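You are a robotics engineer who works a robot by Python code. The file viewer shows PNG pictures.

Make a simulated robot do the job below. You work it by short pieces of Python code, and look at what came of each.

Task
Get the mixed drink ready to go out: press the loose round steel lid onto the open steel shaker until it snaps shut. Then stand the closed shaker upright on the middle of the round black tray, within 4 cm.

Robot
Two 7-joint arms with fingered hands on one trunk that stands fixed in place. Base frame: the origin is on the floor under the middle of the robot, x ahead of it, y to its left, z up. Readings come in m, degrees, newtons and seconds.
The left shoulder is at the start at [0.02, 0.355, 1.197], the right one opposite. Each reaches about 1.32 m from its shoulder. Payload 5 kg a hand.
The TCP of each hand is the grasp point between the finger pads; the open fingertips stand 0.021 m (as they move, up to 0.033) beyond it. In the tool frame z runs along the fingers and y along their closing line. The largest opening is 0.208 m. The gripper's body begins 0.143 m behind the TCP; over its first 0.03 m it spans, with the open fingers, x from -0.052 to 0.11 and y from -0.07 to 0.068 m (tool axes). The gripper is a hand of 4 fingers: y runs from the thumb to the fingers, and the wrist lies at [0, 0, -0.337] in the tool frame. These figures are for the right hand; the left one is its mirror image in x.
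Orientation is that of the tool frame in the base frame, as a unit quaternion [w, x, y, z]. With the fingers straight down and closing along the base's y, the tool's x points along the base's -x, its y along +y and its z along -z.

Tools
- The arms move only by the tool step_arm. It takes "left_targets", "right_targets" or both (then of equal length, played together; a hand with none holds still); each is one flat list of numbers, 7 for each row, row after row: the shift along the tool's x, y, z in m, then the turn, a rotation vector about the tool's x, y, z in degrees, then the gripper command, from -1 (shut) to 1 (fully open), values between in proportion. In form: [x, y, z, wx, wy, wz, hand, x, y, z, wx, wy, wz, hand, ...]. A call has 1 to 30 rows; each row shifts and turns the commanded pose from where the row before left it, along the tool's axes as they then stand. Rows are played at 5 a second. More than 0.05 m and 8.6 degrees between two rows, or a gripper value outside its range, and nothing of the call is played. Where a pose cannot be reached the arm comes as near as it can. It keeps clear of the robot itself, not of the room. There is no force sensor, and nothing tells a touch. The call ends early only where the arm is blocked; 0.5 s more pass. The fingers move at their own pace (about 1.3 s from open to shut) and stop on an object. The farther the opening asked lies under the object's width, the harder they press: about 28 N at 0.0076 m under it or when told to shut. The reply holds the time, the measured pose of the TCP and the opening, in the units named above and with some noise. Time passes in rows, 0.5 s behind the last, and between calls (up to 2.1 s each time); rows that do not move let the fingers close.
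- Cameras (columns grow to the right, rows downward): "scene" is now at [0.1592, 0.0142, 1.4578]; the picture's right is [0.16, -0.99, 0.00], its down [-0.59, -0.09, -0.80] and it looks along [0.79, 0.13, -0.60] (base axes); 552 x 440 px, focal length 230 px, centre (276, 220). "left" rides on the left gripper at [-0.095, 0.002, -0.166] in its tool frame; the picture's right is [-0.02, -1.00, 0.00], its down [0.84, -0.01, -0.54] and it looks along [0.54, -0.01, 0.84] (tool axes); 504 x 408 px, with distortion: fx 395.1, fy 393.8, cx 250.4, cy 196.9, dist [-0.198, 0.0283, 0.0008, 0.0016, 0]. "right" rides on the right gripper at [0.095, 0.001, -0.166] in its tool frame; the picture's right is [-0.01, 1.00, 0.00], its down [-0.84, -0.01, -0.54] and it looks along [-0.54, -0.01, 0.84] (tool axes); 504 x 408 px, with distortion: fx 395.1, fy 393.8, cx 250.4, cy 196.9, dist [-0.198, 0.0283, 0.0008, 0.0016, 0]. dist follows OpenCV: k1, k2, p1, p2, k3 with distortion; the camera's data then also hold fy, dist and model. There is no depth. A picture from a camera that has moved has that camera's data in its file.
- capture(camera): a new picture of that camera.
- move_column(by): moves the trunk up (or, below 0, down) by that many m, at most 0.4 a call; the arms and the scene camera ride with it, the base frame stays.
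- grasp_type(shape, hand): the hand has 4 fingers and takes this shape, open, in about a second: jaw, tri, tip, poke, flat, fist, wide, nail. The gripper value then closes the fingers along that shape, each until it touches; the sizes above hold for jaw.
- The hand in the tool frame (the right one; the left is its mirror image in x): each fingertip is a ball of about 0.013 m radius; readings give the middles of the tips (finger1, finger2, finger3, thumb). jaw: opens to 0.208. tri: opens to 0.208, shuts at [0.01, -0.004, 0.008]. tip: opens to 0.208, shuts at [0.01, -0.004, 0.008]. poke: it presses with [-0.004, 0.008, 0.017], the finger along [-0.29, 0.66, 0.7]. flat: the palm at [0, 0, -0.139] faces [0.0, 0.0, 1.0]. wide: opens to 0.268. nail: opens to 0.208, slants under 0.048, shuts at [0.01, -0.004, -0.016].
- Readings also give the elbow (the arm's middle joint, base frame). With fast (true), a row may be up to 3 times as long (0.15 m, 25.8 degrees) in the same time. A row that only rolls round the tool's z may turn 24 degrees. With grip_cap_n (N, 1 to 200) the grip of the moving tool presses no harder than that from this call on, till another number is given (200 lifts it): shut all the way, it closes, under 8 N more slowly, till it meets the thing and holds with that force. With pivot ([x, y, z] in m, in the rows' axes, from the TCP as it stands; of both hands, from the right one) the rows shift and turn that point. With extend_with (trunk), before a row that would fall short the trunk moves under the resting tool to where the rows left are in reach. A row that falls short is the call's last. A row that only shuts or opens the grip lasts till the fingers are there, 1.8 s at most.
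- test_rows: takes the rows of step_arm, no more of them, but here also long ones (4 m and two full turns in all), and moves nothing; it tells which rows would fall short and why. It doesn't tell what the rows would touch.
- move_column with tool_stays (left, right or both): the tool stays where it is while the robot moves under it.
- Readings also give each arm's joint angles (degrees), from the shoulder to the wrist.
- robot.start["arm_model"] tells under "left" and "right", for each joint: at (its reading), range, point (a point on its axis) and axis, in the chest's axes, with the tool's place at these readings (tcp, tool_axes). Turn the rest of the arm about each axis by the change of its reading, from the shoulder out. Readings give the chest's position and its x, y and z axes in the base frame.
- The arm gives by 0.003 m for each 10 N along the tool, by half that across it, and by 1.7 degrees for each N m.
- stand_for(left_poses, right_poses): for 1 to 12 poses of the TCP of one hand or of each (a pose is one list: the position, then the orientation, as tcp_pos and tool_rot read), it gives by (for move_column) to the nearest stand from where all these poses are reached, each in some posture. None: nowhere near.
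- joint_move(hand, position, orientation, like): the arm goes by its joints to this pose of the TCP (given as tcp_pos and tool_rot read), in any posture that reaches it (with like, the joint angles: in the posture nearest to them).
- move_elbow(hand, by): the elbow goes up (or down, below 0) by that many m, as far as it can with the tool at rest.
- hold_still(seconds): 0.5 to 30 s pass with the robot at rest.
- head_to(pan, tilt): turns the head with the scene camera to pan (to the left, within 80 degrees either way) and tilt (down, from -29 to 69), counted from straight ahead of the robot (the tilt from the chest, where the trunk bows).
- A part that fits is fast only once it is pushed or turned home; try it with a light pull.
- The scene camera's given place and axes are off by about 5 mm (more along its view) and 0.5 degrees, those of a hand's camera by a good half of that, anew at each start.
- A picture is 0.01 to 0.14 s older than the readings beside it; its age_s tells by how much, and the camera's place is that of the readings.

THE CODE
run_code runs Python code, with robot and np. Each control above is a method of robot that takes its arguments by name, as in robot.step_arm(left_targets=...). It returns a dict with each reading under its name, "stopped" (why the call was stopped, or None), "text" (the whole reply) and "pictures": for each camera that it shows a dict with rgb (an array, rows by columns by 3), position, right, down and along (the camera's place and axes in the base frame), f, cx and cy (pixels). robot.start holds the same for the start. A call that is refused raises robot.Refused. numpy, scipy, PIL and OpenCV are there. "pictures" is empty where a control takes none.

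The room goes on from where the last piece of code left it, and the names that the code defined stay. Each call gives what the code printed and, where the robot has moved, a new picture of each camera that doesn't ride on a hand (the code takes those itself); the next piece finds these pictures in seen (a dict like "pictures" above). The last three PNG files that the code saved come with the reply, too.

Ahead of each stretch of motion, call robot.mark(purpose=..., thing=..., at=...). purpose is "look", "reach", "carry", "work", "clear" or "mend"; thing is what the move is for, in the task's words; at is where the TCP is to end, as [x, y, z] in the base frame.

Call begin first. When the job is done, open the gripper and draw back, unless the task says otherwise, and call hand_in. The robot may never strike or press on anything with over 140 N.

Request:
begin()

```text
The code runs in /workdir/runs/start0.
time_s: 0.0
left_tcp_pos: [0.4041, 0.5404, 1.2532]
left_tool_rot: [0.0, -0.239, 0.971, 0.001]
left_opening: 0.2076
left_shape: jaw
left_fingertips: [[-0.0293, 0.1173, 0.0075], [0.0296, 0.1173, 0.0079], [0.0293, -0.1177, 0.0082], [-0.0296, -0.117, 0.0073]]
left_joint angles: [11.2, 125.8, 17.6, 116.5, -44.9, 97.1, -30.6]
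left_elbow: [0.0003, 0.7594, 1.5062]
right_tcp_pos: [0.5701, -0.0006, 1.2513]
right_tool_rot: [0.0, -0.239, 0.971, 0.001]
right_opening: 0.2079
right_shape: jaw
right_fingertips: [[0.0284, 0.1161, 0.0089], [-0.029, 0.1162, 0.0085], [-0.029, -0.1161, 0.0091], [0.0297, -0.1165, 0.0079]]
right_joint angles: [118.0, 13.1, -80.2, 86.9, -62.5, 106.2, 142.5]
right_elbow: [0.4645, -0.4347, 1.4384]
trunk travel left (down, up): [-0.575, 0.046]
chest position: [-0.0004, 0.0006, 1.197]
chest axes: [[1.0, 0.0, -0.0008], [0.0, 1.0, 0.0], [0.0008, 0.0, 1.0]]
head pan, tilt: [9.1, 36.6]
at 0 s; pictures: scene
```

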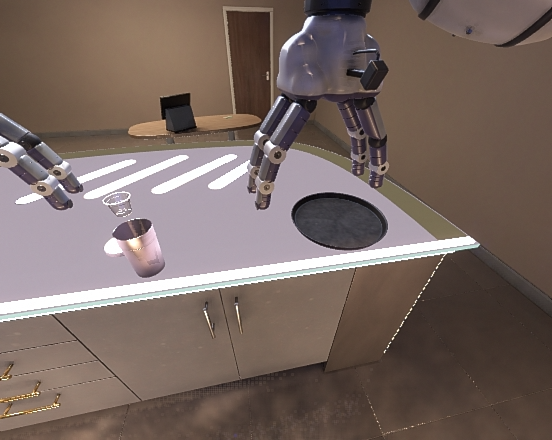

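```python
import json
from PIL import Image
print(robot.start.keys())
print(robot.start['text'] if 'text' in robot.start else '')
print(robot.start['arm_model'])
def save(p,name,s=2):
    im=Image.fromarray(p['rgb']); im=im.resize((im.width*s,im.height*s),Image.LANCZOS); im.save(name)
P={}
for c in ['scene','left','right']:
    r=robot.capture(camera=c); P[c]=r['pictures'][c]
    print(c,{k:v for k,v in P[c].items() if k!='rgb'})
    save(P[c],c+'.png')
```

```text
dict_keys(['stopped', 'text', 'time_s', 'left_tcp_pos', 'left_tool_rot', 'left_opening', 'left_shape', 'left_fingertips', 'left_joint angles', 'left_elbow', 'right_tcp_pos', 'right_tool_rot', 'right_opening', 'right_shape', 'right_fingertips', 'right_joint angles', 'right_elbow', 'trunk travel left (down, up)', 'chest position', 'chest axes', 'head pan, tilt', 'pictures', 'arm_model'])
time_s: 0.0
left_tcp_pos: [0.4041, 0.5404, 1.2532]
left_tool_rot: [0.0, -0.239, 0.971, 0.001]
left_opening: 0.2076
left_shape: jaw
left_fingertips: [[-0.0293, 0.1173, 0.0075], [0.0296, 0.1173, 0.0079], [0.0293, -0.1177, 0.0082], [-0.0296, -0.117, 0.0073]]
left_joint angles: [11.2, 125.8, 17.6, 116.5, -44.9, 97.1, -30.6]
left_elbow: [0.0003, 0.7594, 1.5062]
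right_tcp_pos: [0.5701, -0.0006, 1.2513]
right_tool_rot: [0.0, -0.239, 0.971, 0.001]
right_opening: 0.2079
right_shape: jaw
right_fingertips: [[0.0284, 0.1161, 0.0089], [-0.029, 0.1162, 0.0085], [-0.029, -0.1161, 0.0091], [0.0297, -0.1165, 0.0079]]
right_joint angles: [118.0, 13.1, -80.2, 86.9, -62.5, 106.2, 142.5]
right_elbow: [0.4645, -0.4347, 1.4384]
trunk travel left (down, up): [-0.575, 0.046]
chest position: [-0.0004, 0.0006, 1.197]
chest axes: [[1.0, 0.0, -0.0008], [0.0, 1.0, 0.0], [0.0008, 0.0, 1.0]]
head pan, tilt: [9.1, 36.6]
{'left': {'at': [11.24, 125.77, 17.63, 116.54, -44.87, 97.14, -30.58], 'range': [[-66.0, 170.0], [-23.0, 147.0], [-147.0, 147.0], [2.0, 144.0], [-164.0, 164.0], [-115.0, 115.0], [-172.0, 172.0]], 'point': [[0.02, 0.2686, 0.0], [0.02, 0.3553, 0.0], [0.0026, 0.4794, 0.0876], [-0.005, 0.7622, 0.308], [0.133, 0.7079, 0.3531], [0.4031, 0.5412, 0.3933], [0.4032, 0.5412, 0.3383]], 'axis': [[0.0, -1.0, 0.0], [0.9808, 0.0, 0.1949], [0.1139, -0.8114, -0.5733], [0.4478, 0.5571, -0.6994], [-0.8443, 0.5209, -0.1257], [0.525, 0.8511, 0.0007], [-0.0016, 0.0001, 1.0]], 'slides': [False, False, False, False, False, False, False], 'tcp': [0.4036, 0.5412, 0.0561], 'tool_axes': [[-0.885, -0.4656, -0.0014], [-0.4656, 0.885, -0.0009], [0.0016, -0.0001, -1.0]]}, 'right': {'at': [118.05, 13.06, -80.22, 86.91, -62.52, 106.18, 142.55], 'range': [[-66.0, 170.0], [-23.0, 147.0], [-147.0, 147.0], [2.0, 144.0], [-164.0, 164.0], [-115.0, 115.0], [-172.0, 172.0]], 'point': [[0.02, -0.2686, 0.0], [0.02, -0.3553, 0.0], [0.1515, -0.3899, 0.07], [0.4625, -0.4348, 0.2429], [0.5187, -0.3026, 0.3014], [0.5707, 0.0001, 0.3906], [0.5708, 0.0001, 0.3356]], 'axis': [[0.0, -1.0, 0.0], [0.4702, 0.0, -0.8826], [0.8597, -0.2259, 0.458], [-0.4972, -0.1655, 0.8517], [0.1627, 0.9464, 0.2789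], [-0.9855, 0.1696, -0.0006], [0.0006, 0.0001, -1.0]], 'slides': [False, False, False, False, False, False, False], 'tcp': [0.5709, 0.0002, 0.0534], 'tool_axes': [[-0.8855, -0.4646, -0.0006], [-0.4646, 0.8855, -0.0002], [0.0006, 0.0001, -1.0]]}}
scene {'position': array([0.1592, 0.0142, 1.4578]), 'right': array([ 0.1581, -0.9874,  0.    ]), 'down': array([-0.5888, -0.0943, -0.8028]), 'along': array([ 0.7927,  0.1269, -0.5963]), 'f': 229.8, 'cx': 276.0, 'cy': 220.0, 'age_s': 0.051}
left {'position': array([0.4857, 0.586 , 1.4181]), 'right': array([ 4.772e-01, -8.788e-01, -5.000e-04]), 'down': array([-0.7401, -0.4022,  0.5388]), 'along': array([-0.4737, -0.2568, -0.8424]), 'f': 395.1, 'cx': 250.4, 'cy': 196.9, 'fy': 393.8, 'dist': array([-0.198 ,  0.0283,  0.0008,  0.0016,  0.    ]), 'model': 'radial', 'age_s': 0.04}
right {'position': array([ 0.4866, -0.0437,  1.4162]), 'right': array([-4.512e-01,  8.925e-01, -4.000e-04]), 'down': array([0.7525, 0.3806, 0.5375]), 'along': array([ 0.4799,  0.2423, -0.8433]), 'f': 395.1, 'cx': 250.4, 'cy': 196.9, 'fy': 393.8, 'dist': array([-0.198 ,  0.0283,  0.0008,  0.0016,  0.    ]), 'model': 'radial', 'age_s': 0.045}
at 0 s; pictures: scene.png, left.png, right.png
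```

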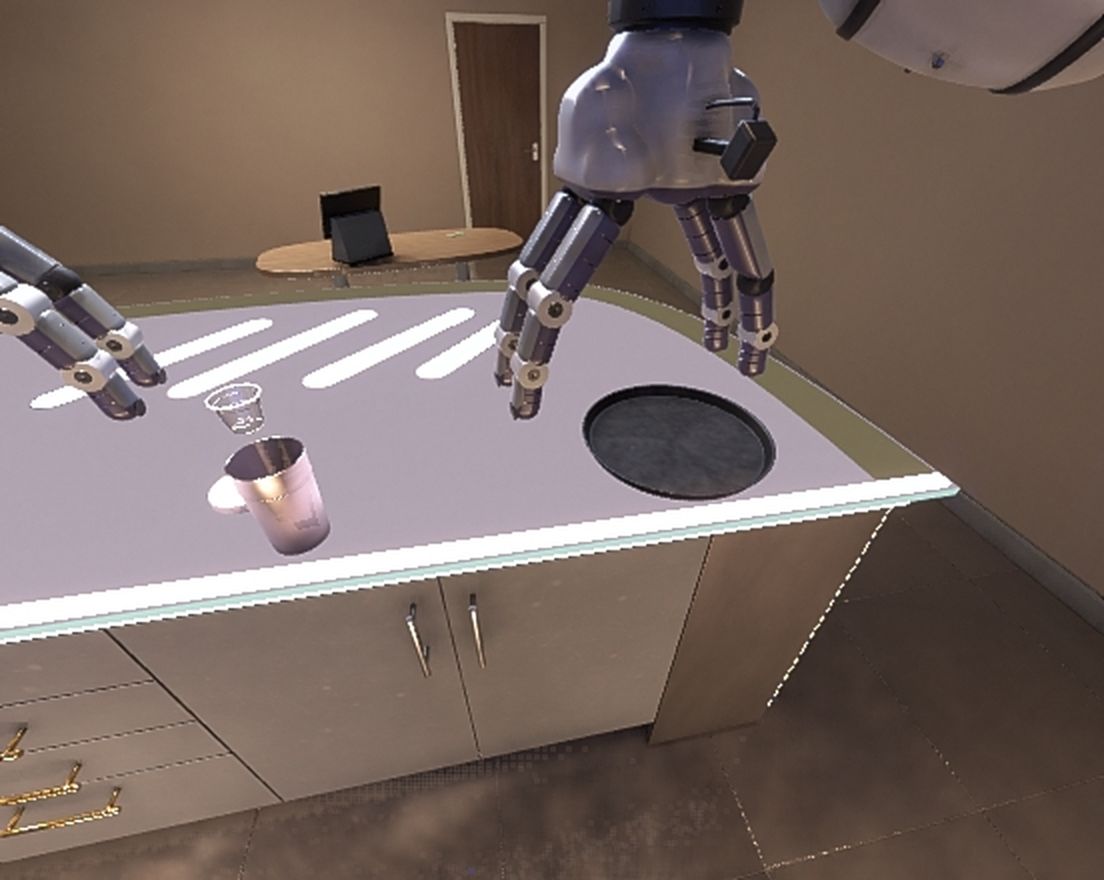

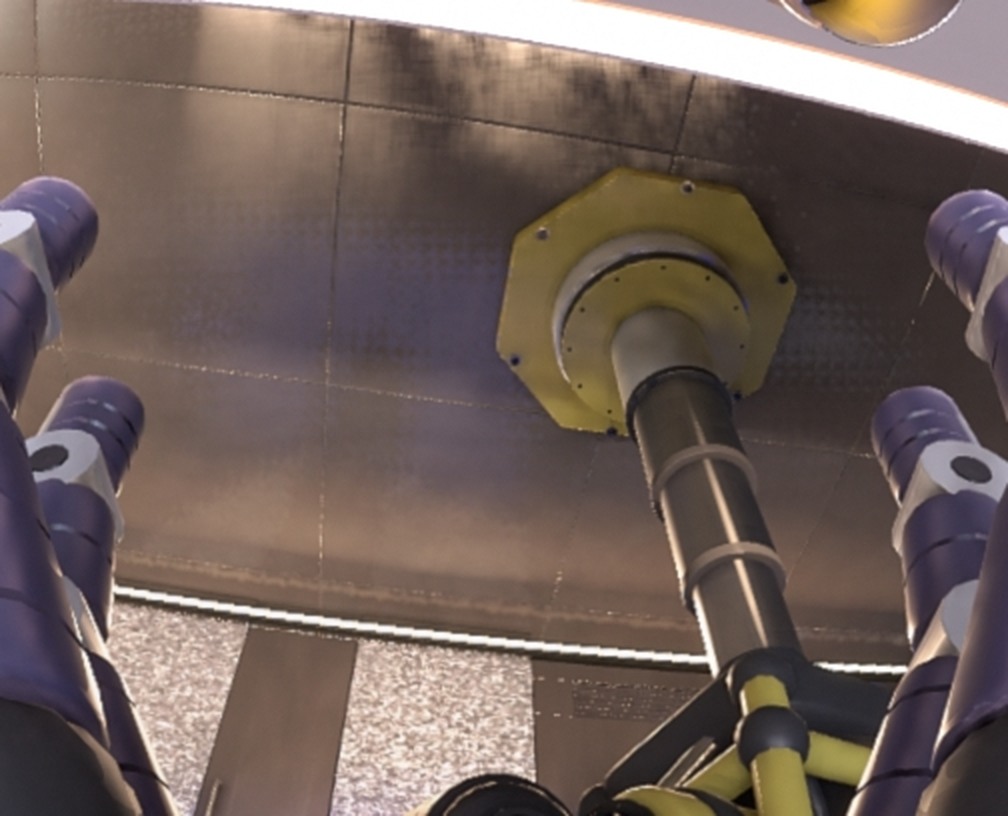

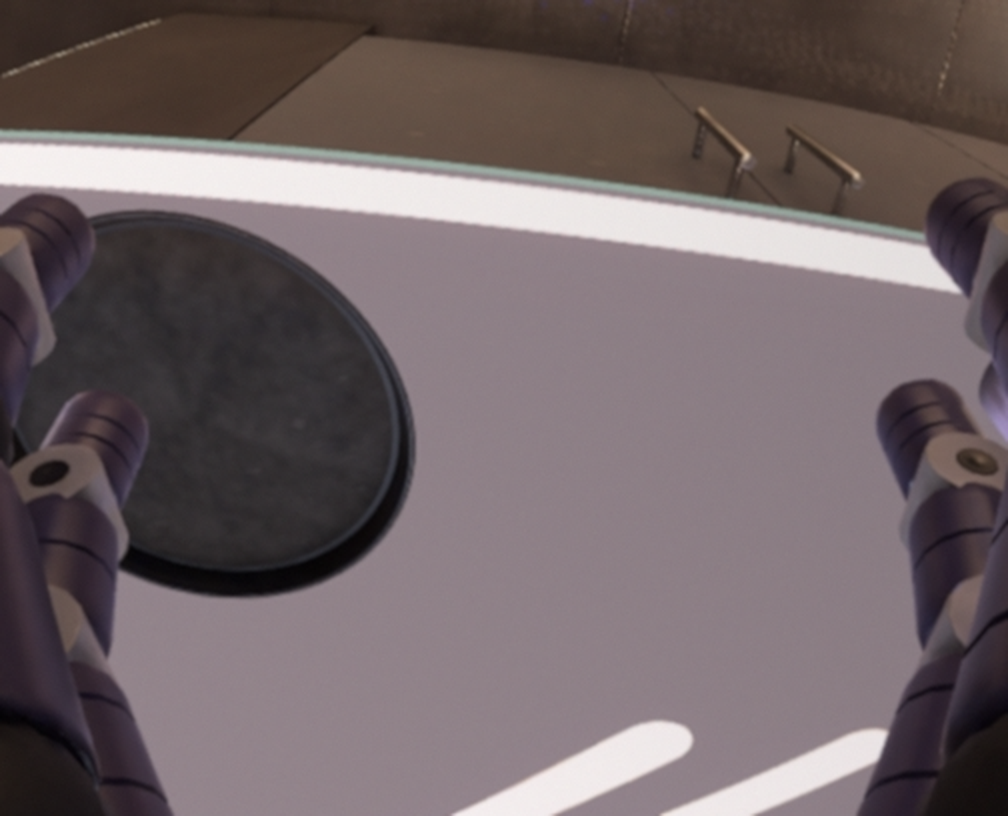

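```python
import cv2
def crop(p,box,name,s=8):
    im=Image.fromarray(p['rgb']).crop(box); im=im.resize((im.width*s,im.height*s),Image.BICUBIC); im.save(name)
def ray(p,u,v):
    if 'dist' in p:
        K=np.array([[p['f'],0,p['cx']],[0,p['fy'],p['cy']],[0,0,1]])
        x,y=cv2.undistortPointsIter(np.array([[[u,v]]],float),K,np.array(p['dist']),None,None,(3,100,1e-9))[0,0]
    else:
        x,y=(u-p['cx'])/p['f'],(v-p['cy'])/p['f']
    d=x*np.array(p['right'])+y*np.array(p['down'])+np.array(p['along'])
    return np.array(p['position']),d/np.linalg.norm(d)
def onz(p,u,v,z):
    o,d=ray(p,u,v); return o+d*(z-o[2])/d[2]
def proj(p,X):
    X=np.atleast_2d(X)-np.array(p['position'])
    x=X@p['right'];y=X@p['down'];z=X@p['along']
    x=x/z;y=y/z
    if 'dist' in p:
        k1,k2,p1,p2,k3=p['dist'];r2=x*x+y*y
        f=1+k1*r2+k2*r2*r2+k3*r2**3
        x,y=x*f+2*p1*x*y+p2*(r2+2*x*x), y*f+p1*(r2+2*y*y)+2*p2*x*y
        return np.c_[x*p['f']+p['cx'],y*p['fy']+p['cy']]
    return np.c_[x*p['f']+p['cx'],y*p['f']+p['cy']]
crop(P['scene'],(85,180,195,290),'a.png',9)
crop(P['scene'],(280,180,400,260),'b.png',9)
crop(P['left'],(370,0,504,60),'c.png',8)
```

```text
at 0 s; pictures: a.png, b.png, c.png
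```

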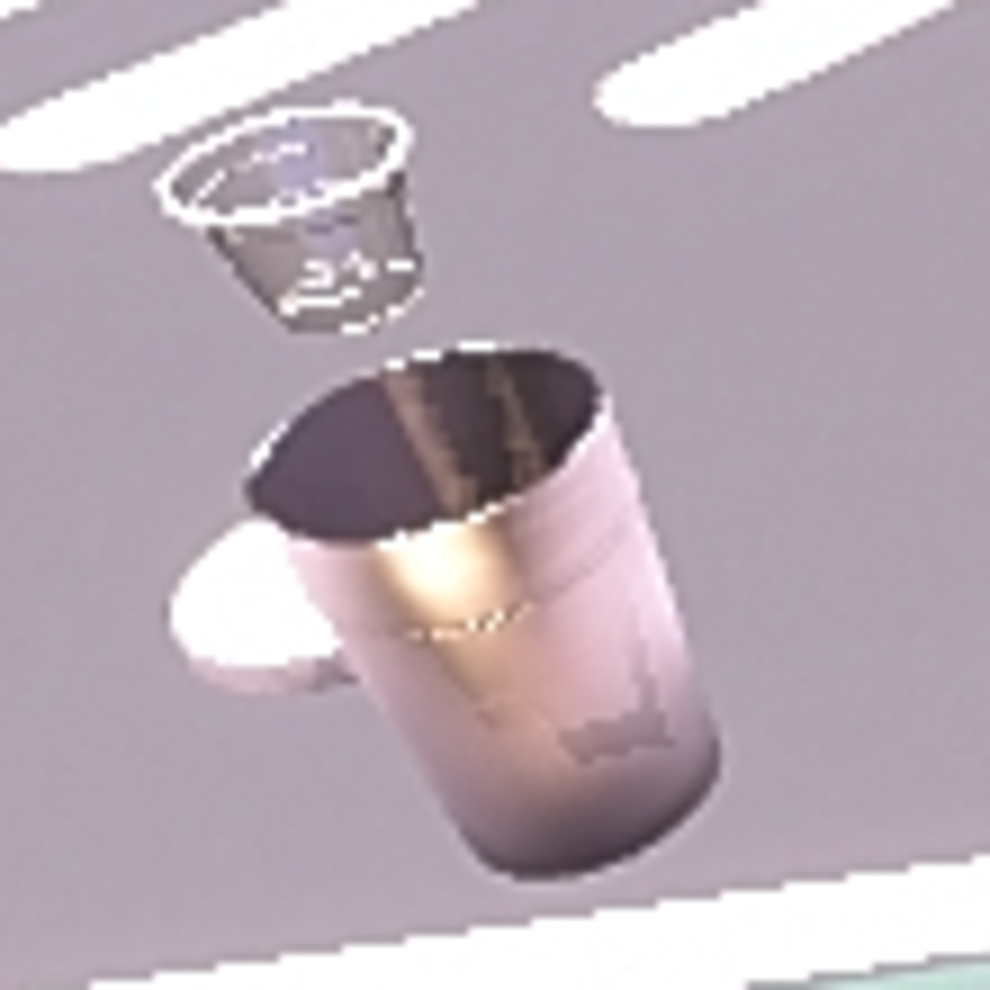

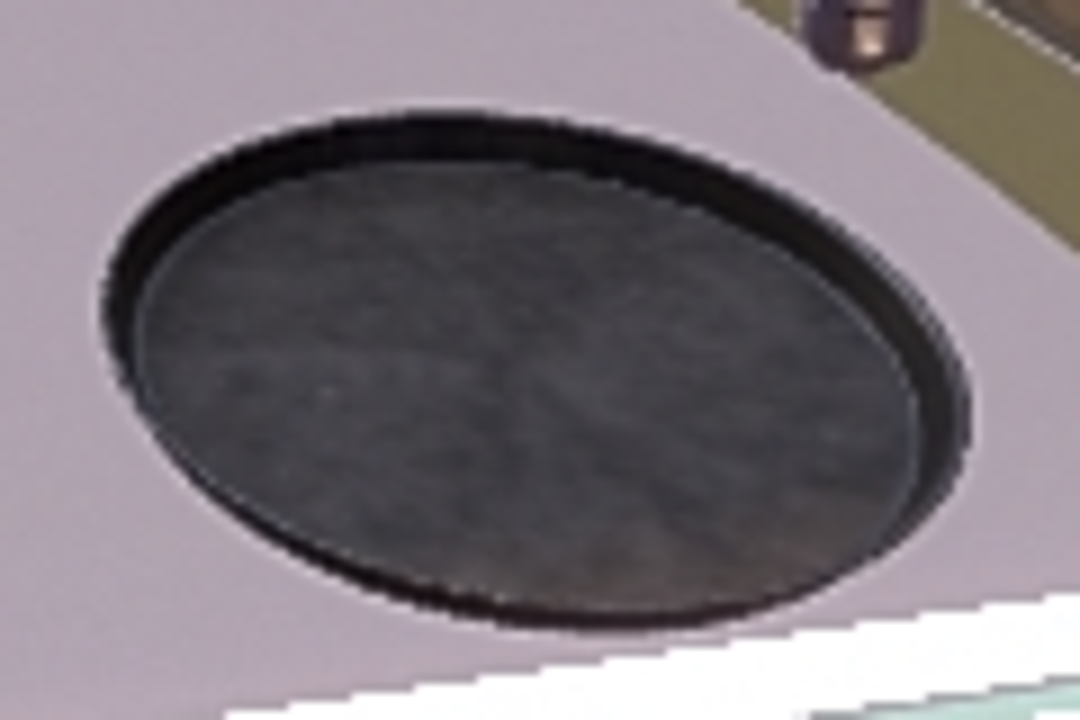

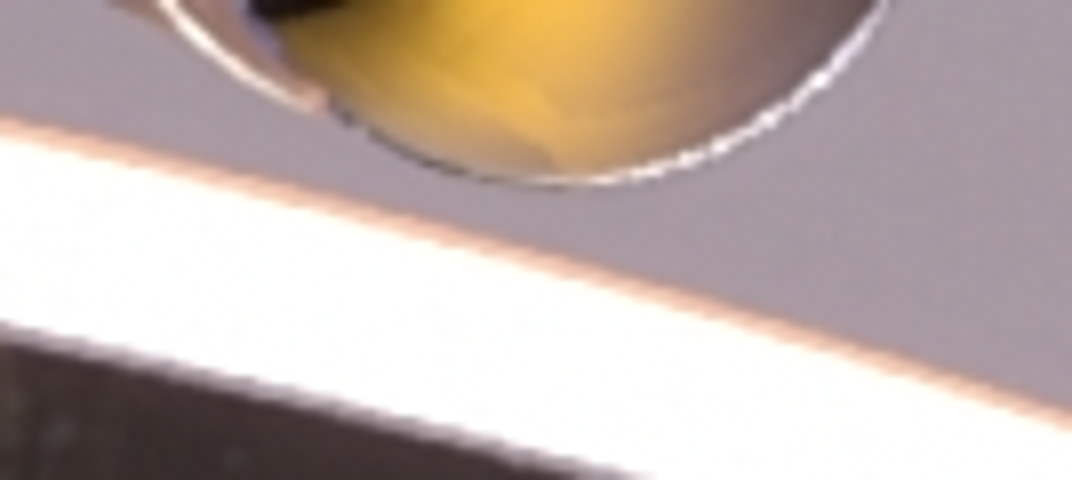

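```python
from scipy.optimize import least_squares
def cp(pts,box,s): return np.array(pts,float)/s+np.array(box[:2])-0.5
def fitcirc(obs,x0,fixz=None):
    def res(q):
        z=q[2] if fixz is None else fixz
        out=[]
        for p,pts in obs:
            for u,v in pts:
                X=onz(p,u,v,z); out.append(np.hypot(X[0]-q[0],X[1]-q[1])-q[3])
        return np.array(out)
    s=least_squares(res,x0); return s.x,np.sqrt(np.mean(s.fun**2))
tr_s=cp([(99,310),(130,235),(200,172),(320,122),(450,108),(600,125),(760,182),(890,268),(955,350),(973,420),(940,500),(850,570),(740,615),(620,632),(480,620),(340,580),(220,510),(135,415)],(280,180),9)
tr_r=cp([(100,214),(150,209),(230,223),(310,262),(370,320),(405,385),(416,440),(405,500),(370,555),(310,588),(240,597),(180,590),(130,572)],(0,0),2)
print(fitcirc([(P['scene'],tr_s),(P['right'],tr_r)],[.7,-.2,.9,.15]))
sh_s=cp([(246,485),(270,435),(330,388),(400,360),(480,345),(560,353),(603,385),(595,430),(560,475),(500,510),(430,535),(360,545),(290,533)],(85,180),9)
sh_l=cp([(330,105),(400,148),(480,177),(560,186),(640,176),(720,148),(800,100),(860,40),(885,2)],(370,0),8)
print(fitcirc([(P['scene'],sh_s),(P['left'],sh_l)],[.5,.4,1.0,.05]))
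for z in [.85,.88,.9,.92,.95]:
    print(z,[onz(P['scene'],u,v,z).round(3) for u,v in [(0,309),(200,283),(440,243)]],[onz(P['right'],u,v,z).round(3) for u,v in [(0,72),(250,90),(450,121)]],[onz(P['left'],u,v,z).round(3) for u,v in [(150,5),(300,20),(500,75)]])
```

```text
(array([ 0.88174462, -0.10283585,  0.96030722,  0.17441396]), np.float64(0.003993208754860002))
(array([0.5153638 , 0.41021591, 1.12508788, 0.0420421 ]), np.float64(0.005846453006781532))
0.85 [array([0.41 , 0.869, 0.85 ]), array([0.59 , 0.333, 0.85 ]), array([ 0.92 , -0.513,  0.85 ])] [array([ 0.778, -0.338,  0.85 ]), array([0.642, 0.034, 0.85 ]), array([0.536, 0.338, 0.85 ])] [array([0.376, 0.684, 0.85 ]), array([0.453, 0.491, 0.85 ]), array([0.553, 0.178, 0.85 ])]
0.88 [array([0.398, 0.827, 0.88 ]), array([0.569, 0.317, 0.88 ]), array([ 0.882, -0.487,  0.88 ])] [array([ 0.763, -0.322,  0.88 ]), array([0.634, 0.03 , 0.88 ]), array([0.533, 0.318, 0.88 ])] [array([0.382, 0.679, 0.88 ]), array([0.455, 0.496, 0.88 ]), array([0.55, 0.2 , 0.88])]
0.9 [array([0.39 , 0.799, 0.9  ]), array([0.555, 0.306, 0.9  ]), array([ 0.857, -0.47 ,  0.9  ])] [array([ 0.752, -0.312,  0.9  ]), array([0.629, 0.027, 0.9  ]), array([0.531, 0.305, 0.9  ])] [array([0.386, 0.675, 0.9  ]), array([0.456, 0.5  , 0.9  ]), array([0.548, 0.214, 0.9  ])]
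0.92 [array([0.381, 0.771, 0.92 ]), array([0.541, 0.296, 0.92 ]), array([ 0.832, -0.453,  0.92 ])] [array([ 0.742, -0.301,  0.92 ]), array([0.623, 0.025, 0.92 ]), array([0.53 , 0.291, 0.92 ])] [array([0.389, 0.672, 0.92 ]), array([0.457, 0.503, 0.92 ]), array([0.545, 0.228, 0.92 ])]
0.95 [array([0.369, 0.729, 0.95 ]), array([0.519, 0.28 , 0.95 ]), array([ 0.795, -0.426,  0.95 ])] [array([ 0.727, -0.286,  0.95 ]), array([0.615, 0.02 , 0.95 ]), array([0.527, 0.271, 0.95 ])] [array([0.395, 0.667, 0.95 ]), array([0.459, 0.508, 0.95 ]), array([0.542, 0.25 , 0.95 ])]
at 0 s; pictures: none, as the robot has not moved
```

```python
for z in [.85,.9,.95,1.0,1.05]:
    print('tray',z,fitcirc([(P['scene'],tr_s)],[.8,-.1,z,.15],z),fitcirc([(P['right'],tr_r)],[.8,-.1,z,.15],z))
for z in [1.0,1.05,1.1,1.15]:
    c=np.mean([onz(P['scene'],u,v,z) for u,v in sh_s],0)
    c2=onz(P['left'],437,-20,z)
    print('sh',z,fitcirc([(P['scene'],sh_s)],[c[0],c[1],z,.05],z),fitcirc([(P['left'],sh_l)],[c2[0],c2[1],z,.05],z))
```

```text
tray 0.85 (array([ 1.04284365, -0.12594678,  0.55603964,  0.21555945]), np.float64(0.004523616490469238)) (array([ 0.97631298, -0.11971868,  0.85      ,  0.21409728]), np.float64(0.001275161921206268))
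tray 0.9 (array([ 0.97015168, -0.11441776,  0.89760962,  0.19782669]), np.float64(0.004151486144099372)) (array([ 0.9330674 , -0.11300561,  0.9       ,  0.19519077]), np.float64(0.0011625548988588932))
tray 0.95 (array([ 0.89745979, -0.10288871,  0.87271643,  0.18009394]), np.float64(0.00377935579828492)) (array([ 0.88982182, -0.10629256,  0.95      ,  0.17628427]), np.float64(0.0010499478764856253))
tray 1.0 (array([ 0.82476773, -0.09135972,  0.99976353,  0.16236116]), np.float64(0.003407225451360298)) (array([ 0.84657623, -0.0995795 ,  1.        ,  0.15737776]), np.float64(0.0009373408541257125))
tray 1.05 (array([ 0.75207585, -0.07983062,  2.37660366,  0.14462842]), np.float64(0.003035095106273731)) (array([ 0.80333065, -0.09286644,  1.00915946,  0.13847125]), np.float64(0.0008247338317673215))
sh 1.0 (array([0.65219945, 0.55710174, 1.03045567, 0.05730924]), np.float64(0.0011091645261878365)) (array([0.58444924, 0.41915695, 1.        , 0.05550332]), np.float64(0.00011108303897226993))
sh 1.05 (array([0.59835503, 0.49780708, 1.05999941, 0.05105003]), np.float64(0.0009880237956710425)) (array([0.57263983, 0.43910935, 1.05      , 0.0488656 ]), np.float64(9.779877379958806e-05))
sh 1.1 (array([0.54451062, 0.43851243, 1.1       , 0.04479083]), np.float64(0.0008668830654917115)) (array([0.56083066, 0.45906199, 1.10003997, 0.04222817]), np.float64(8.451450530937847e-05))
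sh 1.15 (array([0.4906662 , 0.37921779, 1.15011881, 0.03853163]), np.float64(0.000745742335228407)) (array([0.54902133, 0.47901448, 1.15      , 0.03559055]), np.float64(7.123023887408801e-05))
at 0 s; pictures: none, as the robot has not moved
```

```python
S=P['scene']
base=cp([(470,842),(500,872),(545,882),(610,868),(670,832),(710,790),(721,760)],(85,180),9)
for z in [.91,.92,.93,.94,.95]:
    print('base',z,fitcirc([(S,base)],[.56,.45,z,.04],z))
lid=cp([(255,521),(215,542),(180,580),(169,615),(185,648),(230,665),(290,662),(335,650)],(85,180),9)
lidb=cp([(185,660),(215,688),(260,696),(310,692),(355,680)],(85,180),9)
for z in [.93,.94,.95,.96]:
    print('lid',z,fitcirc([(S,lid)],[.66,.6,z,.04],z),fitcirc([(S,lidb)],[.66,.6,z,.04],z))
gl=cp([(160,188),(200,145),(280,113),(360,104),(408,130),(385,170),(300,205),(210,220)],(85,180),9)
glb=cp([(290,322),(330,333),(380,322),(420,290)],(85,180),9)
for z in [.93,.98,1.0,1.02]:
    print('glass',z,fitcirc([(S,gl)],[.8,.7,z,.04],z),onz(S,*cp([(350,295)],(85,180),9)[0],z))
# handle tips as a check of the cameras
def tri(obs):
    A=np.zeros((3,3));b=np.zeros(3)
    for p,(u,v) in obs:
        o,d=ray(p,u,v);M=np.eye(3)-np.outer(d,d);A+=M;b+=M@o
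    X=np.linalg.solve(A,b);return X,[ (proj(p,X)[0]-np.array(uv)).round(1) for p,uv in obs]
print(tri([(S,(236,298)),(P['right'],(374,81))]),tri([(S,(205.5,303)),(P['right'],(427,90))]))
print(tri([(S,(209,188.5)),(P['right'],(346,370))]))
```

```text
base 0.91 (array([0.5811106 , 0.47948919, 0.92237412, 0.04028629]), np.float64(0.0005414994250489656))
base 0.92 (array([0.57340869, 0.47099541, 0.91999555, 0.03955087]), np.float64(0.0005316144410211317))
base 0.93 (array([0.5657068 , 0.46250165, 0.93      , 0.03881546]), np.float64(0.0005217294570173472))
base 0.94 (array([ 0.55800487,  0.45400786, -0.24375287,  0.03808003]), np.float64(0.0005118444729649858))
base 0.95 (array([0.55030293, 0.44551405, 0.95      , 0.03734459]), np.float64(0.0005019594891366282))
lid 0.93 (array([0.64989987, 0.62744159, 0.8939661 , 0.051449  ]), np.float64(0.0007160580171513343)) (array([0.63693015, 0.61046941, 0.93      , 0.05124353]), np.float64(5.343830795682805e-05))
lid 0.94 (array([0.64060283, 0.61582274, 0.96020756, 0.05047424]), np.float64(0.0007024911735521675)) (array([0.62787898, 0.59917215, 0.94108509, 0.05027279]), np.float64(5.242583222664017e-05))
lid 0.95 (array([0.63130552, 0.60420408, 0.91448362, 0.04949927]), np.float64(0.0006889243324583239)) (array([0.61882763, 0.58787489, 0.95003724, 0.0493019 ]), np.float64(5.1413359608452856e-05))
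lid 0.96 (array([0.6220086 , 0.59258514, 1.00225587, 0.04852463]), np.float64(0.0006753574856491595)) (array([0.6097761 , 0.57657763, 0.87915094, 0.04833085]), np.float64(5.0400890132255365e-05))
glass 0.93 (array([0.91688983, 0.85405792, 0.84454419, 0.05400555]), np.float64(0.0012480493896387217)) [0.81509151 0.74269377 0.93      ]
glass 0.98 (array([0.84511165, 0.77449582, 0.98      , 0.04888945]), np.float64(0.0011298181108502223)) [0.75295704 0.67368148 0.98      ]
glass 1.0 (array([0.81640046, 0.74267092, 0.99991107, 0.04684301]), np.float64(0.0010825255979086173)) [0.72810325 0.64607656 1.        ]
glass 1.02 (array([0.78768918, 0.71084609, 0.98550228, 0.04479657]), np.float64(0.0010352330864128749)) [0.70324946 0.61847164 1.02      ]
(array([0.54455644, 0.19122038, 0.86173136]), [array([1.7, 1. ]), array([3. , 2.8])]) (array([0.51556543, 0.27445545, 0.85824727]), [array([2. , 1.3]), array([3.3, 3.2])])
(array([1.07757562, 0.4902216 , 0.92088752]), [array([-0.3, -0.5]), array([-0.6, -1.3])])
at 0 s; pictures: none, as the robot has not moved
```

```python
from scipy.spatial.transform import Rotation as Rot, Slerp
def q2R(q): return Rot.from_quat([q[1],q[2],q[3],q[0]])
def R2q(R): x,y,z,w=R.as_quat(); return [w,x,y,z]
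def Rdown(az):  # fingers down, tool -x pointing to azimuth az
    a=np.radians(az); x=-np.array([np.cos(a),np.sin(a),0]); z=np.array([0,0,-1.]); return Rot.from_matrix(np.c_[x,np.cross(z,x),z])
def Rside(az,pitch=0): # fingers toward azimuth az, pitched down, tool +x up
    a=np.radians(az);t=np.radians(pitch)
    z=np.array([np.cos(a)*np.cos(t),np.sin(a)*np.cos(t),-np.sin(t)]); x=np.array([np.cos(a)*np.sin(t),np.sin(a)*np.sin(t),np.cos(t)])
    return Rot.from_matrix(np.c_[x,np.cross(z,x),z])
def g_of(w): return float(np.clip(2*w/0.208-1,-1,1))
st=robot.start
CMD={h:dict(p=np.array(st[h+'_tcp_pos']),R=q2R(st[h+'_tool_rot']),g=1.0) for h in ['left','right']}
def ease(n):
    t=np.arange(1,n+1)/n; return 0.5*(t*t*(3-2*t))+0.5*t
def seg(a,p=None,R=None,g=None,n=8,via=None):
    p=a['p'] if p is None else np.array(p,float); R=a['R'] if R is None else R; g=a['g'] if g is None else g
    sl=Slerp([0,1],Rot.concatenate([a['R'],R])); out=[]
    ctrl=[a['p']]+([np.array(v,float) for v in via] if via is not None else [])+[p]
    for s in ease(n):
        c=list(ctrl)
        while len(c)>1: c=[(1-s)*c[i]+s*c[i+1] for i in range(len(c)-1)]
        out.append(dict(p=c[0],R=sl(min(s,1.0)),g=a['g']+(g-a['g'])*s))
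    return out
def rows(a,path):
    out=[]
    for b in path:
        out+=list(a['R'].inv().apply(b['p']-a['p']))+list(np.degrees((a['R'].inv()*b['R']).as_rotvec()))+[float(np.clip(b['g'],-1,1))]; a=b
    return [float(x) for x in out]
def mx(r):
    r=np.array(r).reshape(-1,7); return len(r),np.linalg.norm(r[:,:3],axis=1).max().round(4),np.linalg.norm(r[:,3:6],axis=1).max().round(2)
def test(left=None,right=None):
    kw={h+'_targets':rows(CMD[h],p) for h,p in [('left',left),('right',right)] if p}
    print({k:mx(v) for k,v in kw.items()}); print(robot.test_rows(**kw)['text'])
def go(left=None,right=None,**k):
    global last
    kw={h+'_targets':rows(CMD[h],p) for h,p in [('left',left),('right',right)] if p}
    last=robot.step_arm(**kw,**k)
    for h,p in [('left',left),('right',right)]:
        if p:
            CMD[h]=dict(p[-1])
            e=np.array(last[h+'_tcp_pos'])-CMD[h]['p']; er=np.degrees((q2R(last[h+'_tool_rot'])*CMD[h]['R'].inv()).as_rotvec())
            print(h,'pos',last[h+'_tcp_pos'],'err',e.round(4),er.round(2),'open',last[h+'_opening'],'joints',last[h+'_joint angles'],'elbow',last[h+'_elbow'])
    print('t',last['time_s'],'stopped',last['stopped'],'chest',last['chest position'])
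    return last
pathL=seg(CMD['left'],[0.632,0.605,1.14],Rdown(65),g_of(0.15),n=9,via=[[0.60,0.60,1.26]])
test(left=pathL)
```

```text
{'left_targets': (9, np.float64(0.0405), np.float64(5.17))}
every row is in reach
left fingertips at the last pose, as now bent (base frame): [[0.538, 0.682, 1.132], [0.514, 0.629, 1.132], [0.726, 0.53, 1.132], [0.75, 0.583, 1.132]]
at 0 s; pictures: scene
```

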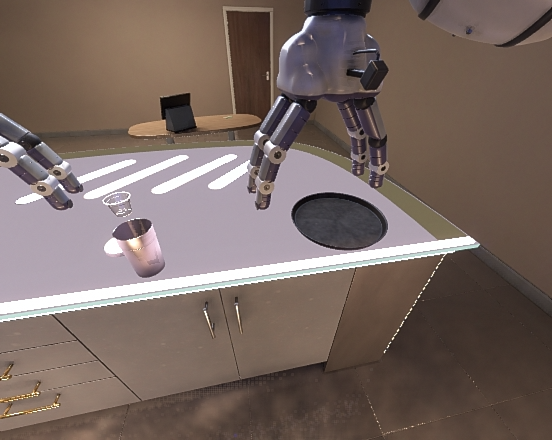

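```python
robot.mark(purpose='reach',thing='loose round steel lid',at=[0.632,0.605,0.955])
go(left=pathL)
L1=robot.capture(camera='left')['pictures']['left']; save(L1,'L1.png')
print({k:v for k,v in L1.items() if k!='rgb'}); print(last['left_fingertips'])
```

```text
left pos [0.6318, 0.6071, 1.1378] err [-0.0002  0.0021 -0.0022] [ 0.07  0.32 -0.07] open 0.1522 joints [-19.4, 135.1, 17.3, 94.9, -48.3, 80.2, -9.2] elbow [0.1753, 0.7069, 1.5303]
t 2.3 stopped None chest [-0.0003, 0.0006, 1.197]
{'position': array([0.6706, 0.6944, 1.303 ]), 'right': array([ 0.9124, -0.4093, -0.0048]), 'down': array([-0.3424, -0.7698,  0.5385]), 'along': array([-0.2242, -0.4897, -0.8426]), 'f': 395.1, 'cx': 250.4, 'cy': 196.9, 'fy': 393.8, 'dist': array([-0.198 ,  0.0283,  0.0008,  0.0016,  0.    ]), 'model': 'radial', 'age_s': 0.035}
[[-0.0294, 0.0876, 0.0073], [0.0296, 0.0877, 0.0081], [0.0286, -0.0883, 0.0075], [-0.0292, -0.0886, 0.0086]]
at 2 s; pictures: scene, L1.png
```

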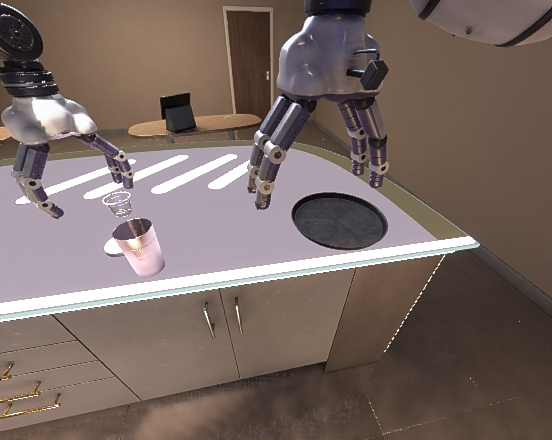

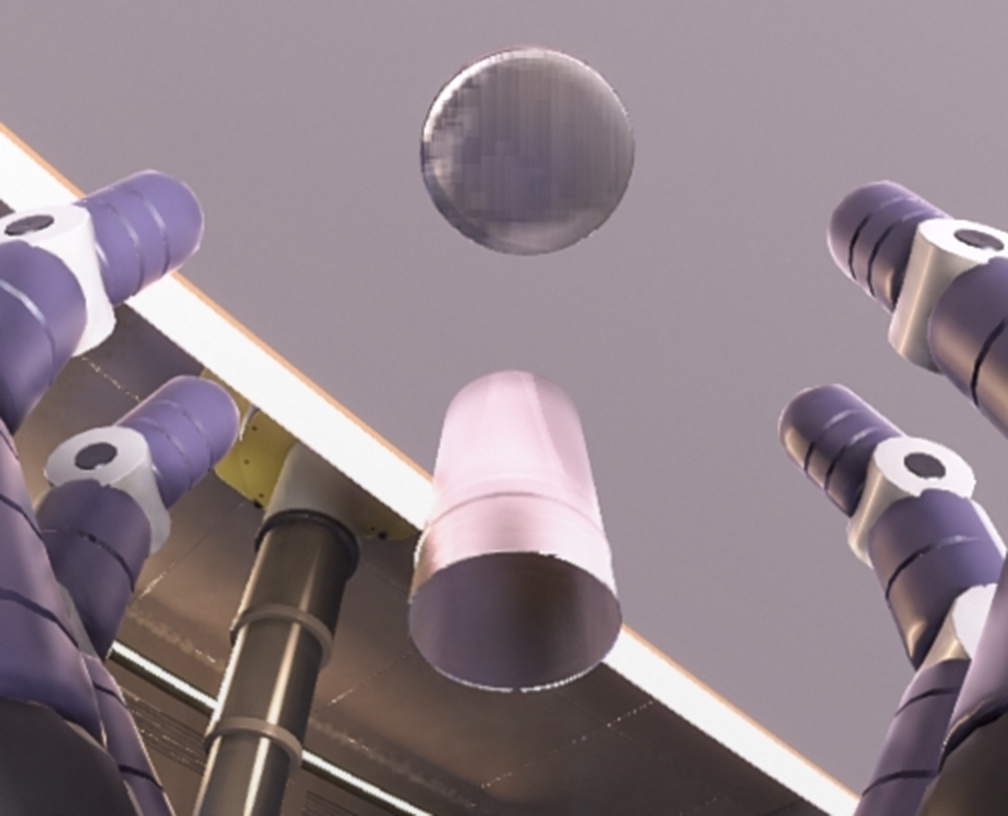

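```python
def avg(cam,n=6):
    ps=[robot.capture(camera=cam)['pictures'][cam] for i in range(n)]
    p=dict(ps[0]); p['rgb']=np.mean([q['rgb'] for q in ps],0).round().astype(np.uint8)
    for k in ['position','right','down','along']: p[k]=np.mean([q[k] for q in ps],0)
    print(cam,'sd pos',np.std([q['position'] for q in ps],0).round(4),'sd along',np.std([q['along'] for q in ps],0).round(4))
    return p
L1=avg('left'); S1=avg('scene')
print({k:v for k,v in L1.items() if k!='rgb'})
crop(L1,(200,10,330,140),'a.png',8)
crop(L1,(190,175,330,355),'b.png',6)
crop(S1,(95,210,175,290),'c.png',12)
```

```text
left sd pos [0. 0. 0.] sd along [0. 0. 0.]
scene sd pos [0. 0. 0.] sd along [0. 0. 0.]
{'position': array([0.6706, 0.6944, 1.303 ]), 'right': array([ 0.9124, -0.4093, -0.0048]), 'down': array([-0.3424, -0.7698,  0.5385]), 'along': array([-0.2242, -0.4897, -0.8426]), 'f': 395.1, 'cx': 250.4, 'cy': 196.9, 'fy': 393.8, 'dist': array([-0.198 ,  0.0283,  0.0008,  0.0016,  0.    ]), 'model': 'radial', 'age_s': 0.035}
at 2 s; pictures: a.png, b.png, c.png
```

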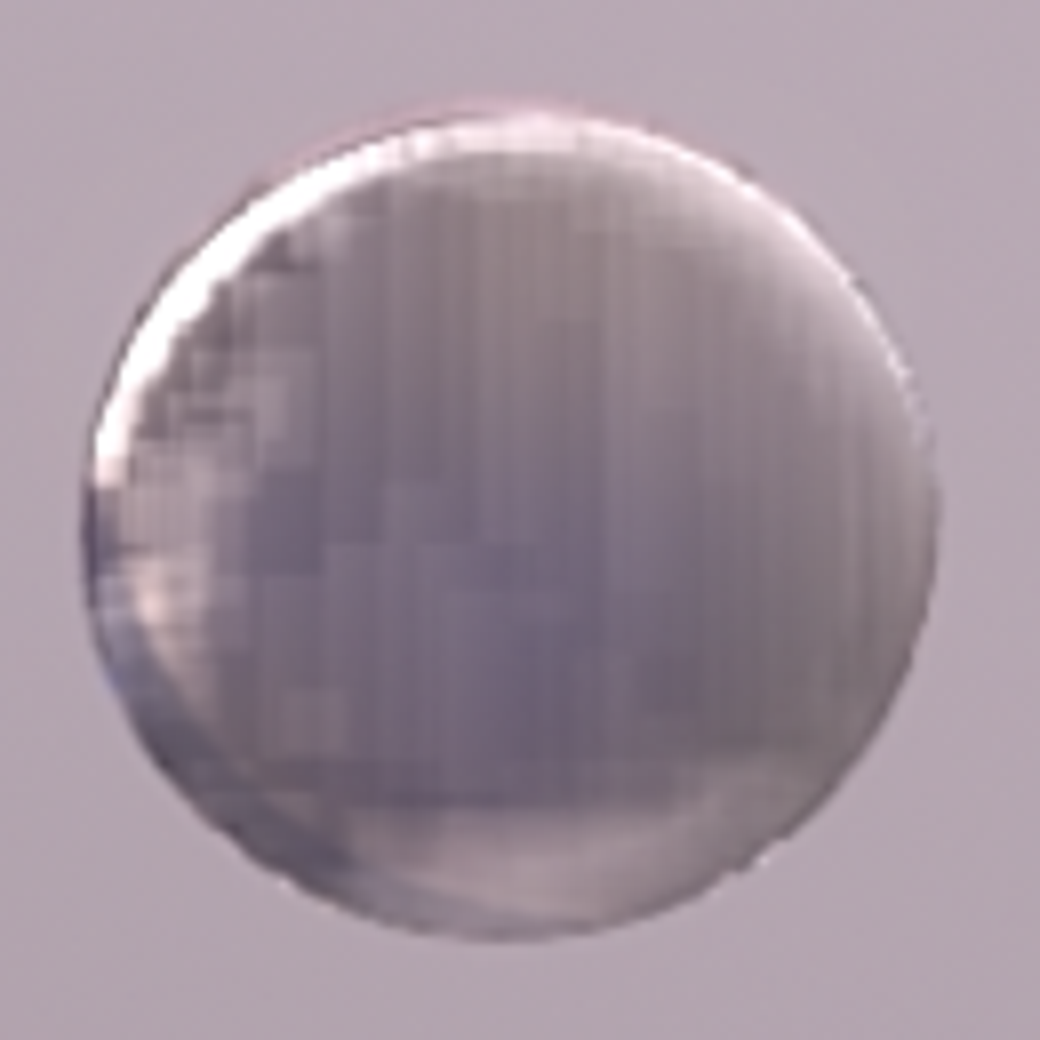

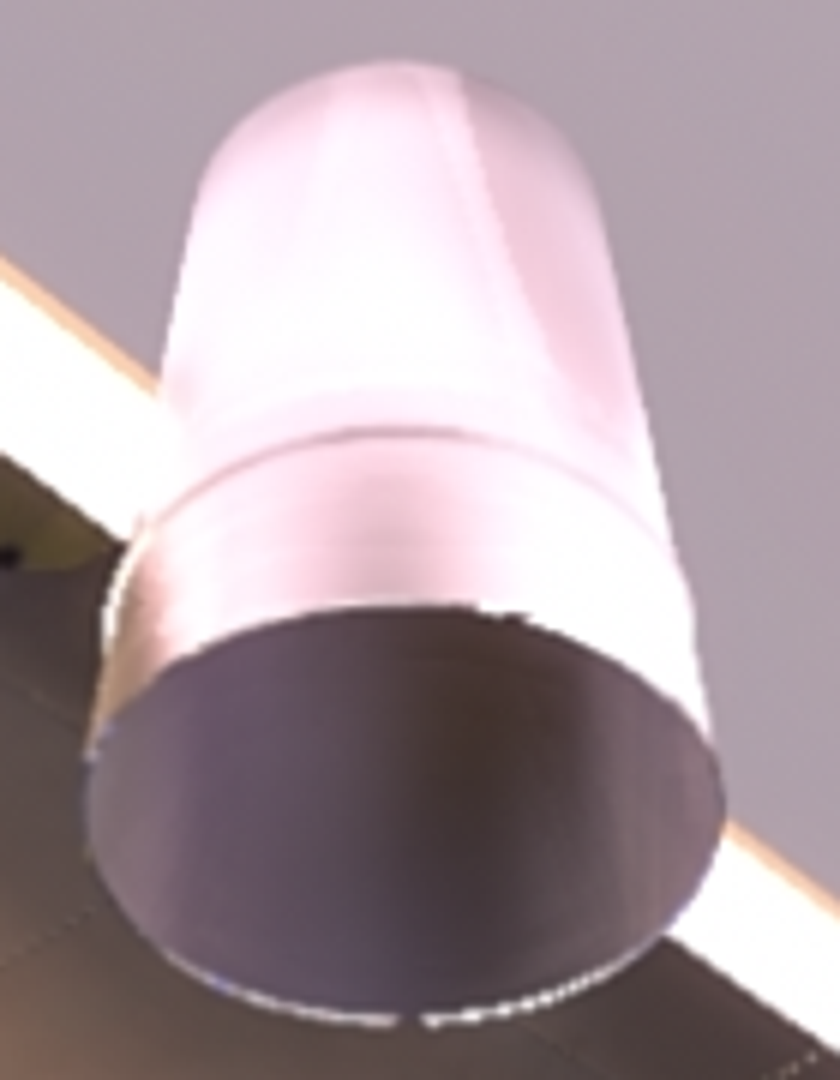

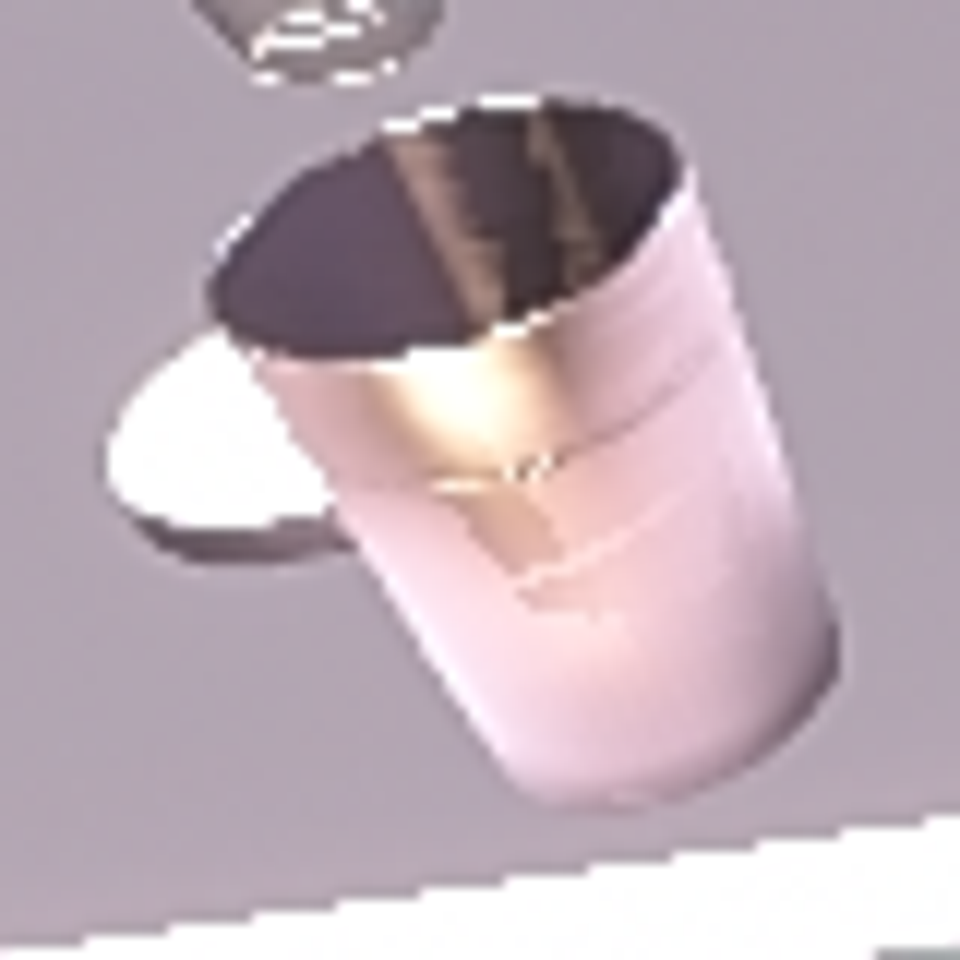

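```python
sh_1=cp([(87,805),(97,755),(135,695),(200,650),(280,618),(380,603),(470,606),(560,628),(640,675),(700,735),(726,805),(715,865),(670,930),(600,978),(520,1008),(430,1024),(330,1020),(230,992),(160,947),(105,880)],(190,175),6)
bs_1=cp([(205,178),(240,128),(300,85),(360,63),(400,59),(450,66),(510,90),(560,132),(592,180)],(190,175),6)
sh_s1=cp([(207,295),(235,240),(300,180),(380,135),(470,105),(560,98),(640,115),(685,165),(670,215),(610,275),(530,325),(440,355),(340,367),(260,355)],(95,210),12)
bs_s1=cp([(520,790),(570,808),(630,810),(700,795),(770,755),(820,705),(840,660)],(95,210),12)
lt_1=cp([(80,530),(92,620),(140,735),(230,840),(340,912),(440,938),(510,942),(620,927),(740,868),(850,770),(915,650),(940,520)],(200,10),8)
lb_1=cp([(105,385),(160,280),(250,185),(360,122),(500,96),(620,112),(740,170),(850,275),(915,385)],(200,10),8)
lt_s1=cp([(215,332),(160,372),(118,420),(105,465),(135,510),(190,528),(260,528),(320,512)],(95,210),12)
lb_s1=cp([(135,535),(170,557),(230,566),(300,560),(350,547)],(95,210),12)
print('rim L1+L0',fitcirc([(L1,sh_1),(P['left'],sh_l)],[.56,.45,1.08,.045]))
print('rim L1+S',fitcirc([(L1,sh_1),(S1,sh_s1)],[.56,.45,1.08,.045]))
for z in [1.075,1.08,1.085,1.09,1.095]:
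    print(z,[fitcirc([o],[.56,.45,z,.045],z)[0][[0,1,3]].round(4) for o in [(L1,sh_1),(P['left'],sh_l),(S1,sh_s1)]])
for z in [.92,.925,.93,.935,.94,.945]:
    print('base',z,[fitcirc([o],[.56,.45,z,.04],z)[0][[0,1,3]].round(4) for o in [(L1,bs_1),(S1,bs_s1)]],'lidb',[fitcirc([o],[.63,.6,z,.05],z)[0][[0,1,3]].round(4) for o in [(L1,lb_1),(S1,lb_s1)]])
for z in [.94,.945,.95,.955,.96]:
    print('lidt',z,[fitcirc([o],[.63,.6,z,.05],z)[0][[0,1,3]].round(4) for o in [(L1,lt_1),(S1,lt_s1)]])
```

```text
rim L1+L0 (array([0.56619855, 0.45024968, 1.07475615, 0.04601375]), np.float64(0.0004902886111253159))
rim L1+S (array([0.56711743, 0.45846593, 1.08121184, 0.0454213 ]), np.float64(0.0020767365885472847))
1.075 [array([0.5661, 0.4507, 0.046 ]), array([0.5667, 0.4491, 0.0455]), array([0.5712, 0.4677, 0.0471])]
1.08 [array([0.5684, 0.4561, 0.0449]), array([0.5656, 0.4511, 0.0449]), array([0.5658, 0.4618, 0.0465])]
1.085 [array([0.5707, 0.4614, 0.0439]), array([0.5644, 0.4531, 0.0442]), array([0.5605, 0.4559, 0.0459])]
1.09 [array([0.573 , 0.4667, 0.0429]), array([0.5632, 0.4551, 0.0436]), array([0.5551, 0.4499, 0.0453])]
1.095 [array([0.5753, 0.4721, 0.0419]), array([0.562 , 0.4571, 0.0429]), array([0.5497, 0.444 , 0.0447])]
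base 0.92 [array([0.5651, 0.4482, 0.0394]), array([0.574 , 0.4713, 0.0401])] lidb [array([0.6376, 0.596 , 0.0516]), array([0.6489, 0.6221, 0.0546])]
base 0.925 [array([0.5665, 0.4514, 0.0389]), array([0.5701, 0.467 , 0.0397])] lidb [array([0.638 , 0.5973, 0.051 ]), array([0.6444, 0.6164, 0.0541])]
base 0.93 [array([0.5679, 0.4546, 0.0384]), array([0.5663, 0.4628, 0.0394])] lidb [array([0.6385, 0.5986, 0.0503]), array([0.6398, 0.6108, 0.0536])]
base 0.935 [array([0.5693, 0.4579, 0.0378]), array([0.5624, 0.4585, 0.039 ])] lidb [array([0.6389, 0.5999, 0.0496]), array([0.6353, 0.6051, 0.0531])]
base 0.94 [array([0.5706, 0.4611, 0.0373]), array([0.5586, 0.4543, 0.0386])] lidb [array([0.6393, 0.6012, 0.0489]), array([0.6307, 0.5995, 0.0526])]
base 0.945 [array([0.572 , 0.4643, 0.0368]), array([0.5547, 0.45  , 0.0382])] lidb [array([0.6398, 0.6024, 0.0483]), array([0.6262, 0.5938, 0.0521])]
lidt 0.94 [array([0.6387, 0.5988, 0.0498]), array([0.6421, 0.6136, 0.0525])]
lidt 0.945 [array([0.6391, 0.6001, 0.0491]), array([0.6375, 0.6079, 0.052 ])]
lidt 0.95 [array([0.6395, 0.6014, 0.0484]), array([0.6328, 0.6021, 0.0515])]
lidt 0.955 [array([0.64  , 0.6027, 0.0477]), array([0.6281, 0.5963, 0.051 ])]
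lidt 0.96 [array([0.6404, 0.604 , 0.047 ]), array([0.6235, 0.5905, 0.0505])]
at 2 s; pictures: none, as the robot has not moved
```

```python
from PIL import ImageDraw
def ballsil(p,c,r,n=60):
    o=np.array(p['position']);d=c-o;D=np.linalg.norm(d);d/=D
    a=np.cross(d,[0.3,0.2,1]);a/=np.linalg.norm(a);b=np.cross(d,a)
    cc=c-d*r*r/D; rr=r*np.sqrt(1-r*r/D/D); t=np.linspace(0,2*np.pi,n)
    return proj(p,cc+rr*(np.outer(np.cos(t),a)+np.outer(np.sin(t),b)))
def circ(c,r,n=90):
    t=np.linspace(0,2*np.pi,n); return np.array(c)+r*np.c_[np.cos(t),np.sin(t),0*t]
def over(p,box,curves,name=None,s=6,col=(0,255,0)):
    im=Image.fromarray(p['rgb']).crop(box); im=im.resize((im.width*s,im.height*s),Image.BICUBIC); d=ImageDraw.Draw(im)
    for c in curves:
        for u,v in (np.array(c)+0.5-np.array(box[:2]))*s: d.ellipse([u-1,v-1,u+1,v+1],fill=col)
    if name: im.save(name)
    return im
r1=last
def tipsW(r,h): return np.array(r[h+'_tcp_pos'])+q2R(r[h+'_tool_rot']).apply(np.array(r[h+'_fingertips']))
ims=[]
for c in tipsW(r1,'left'):
    u,v=proj(L1,c)[0]; box=(int(u)-35,int(v)-35,int(u)+35,int(v)+35); print(u,v,box)
    ims.append(over(L1,box,[ballsil(L1,c,0.013)],s=7))
W=Image.new('RGB',(980,980))
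for i,im in enumerate(ims): W.paste(im,((i%2)*490,(i//2)*490))
W.save('a.png')
```

```text
72.15203143502808 117.75137412025606 (37, 82, 107, 152)
94.26716802652629 216.60927686583685 (59, 181, 129, 251)
409.9884626520955 219.750517474805 (374, 184, 444, 254)
435.0397956931447 122.44879014373629 (400, 87, 470, 157)
at 2 s; pictures: a.png
```

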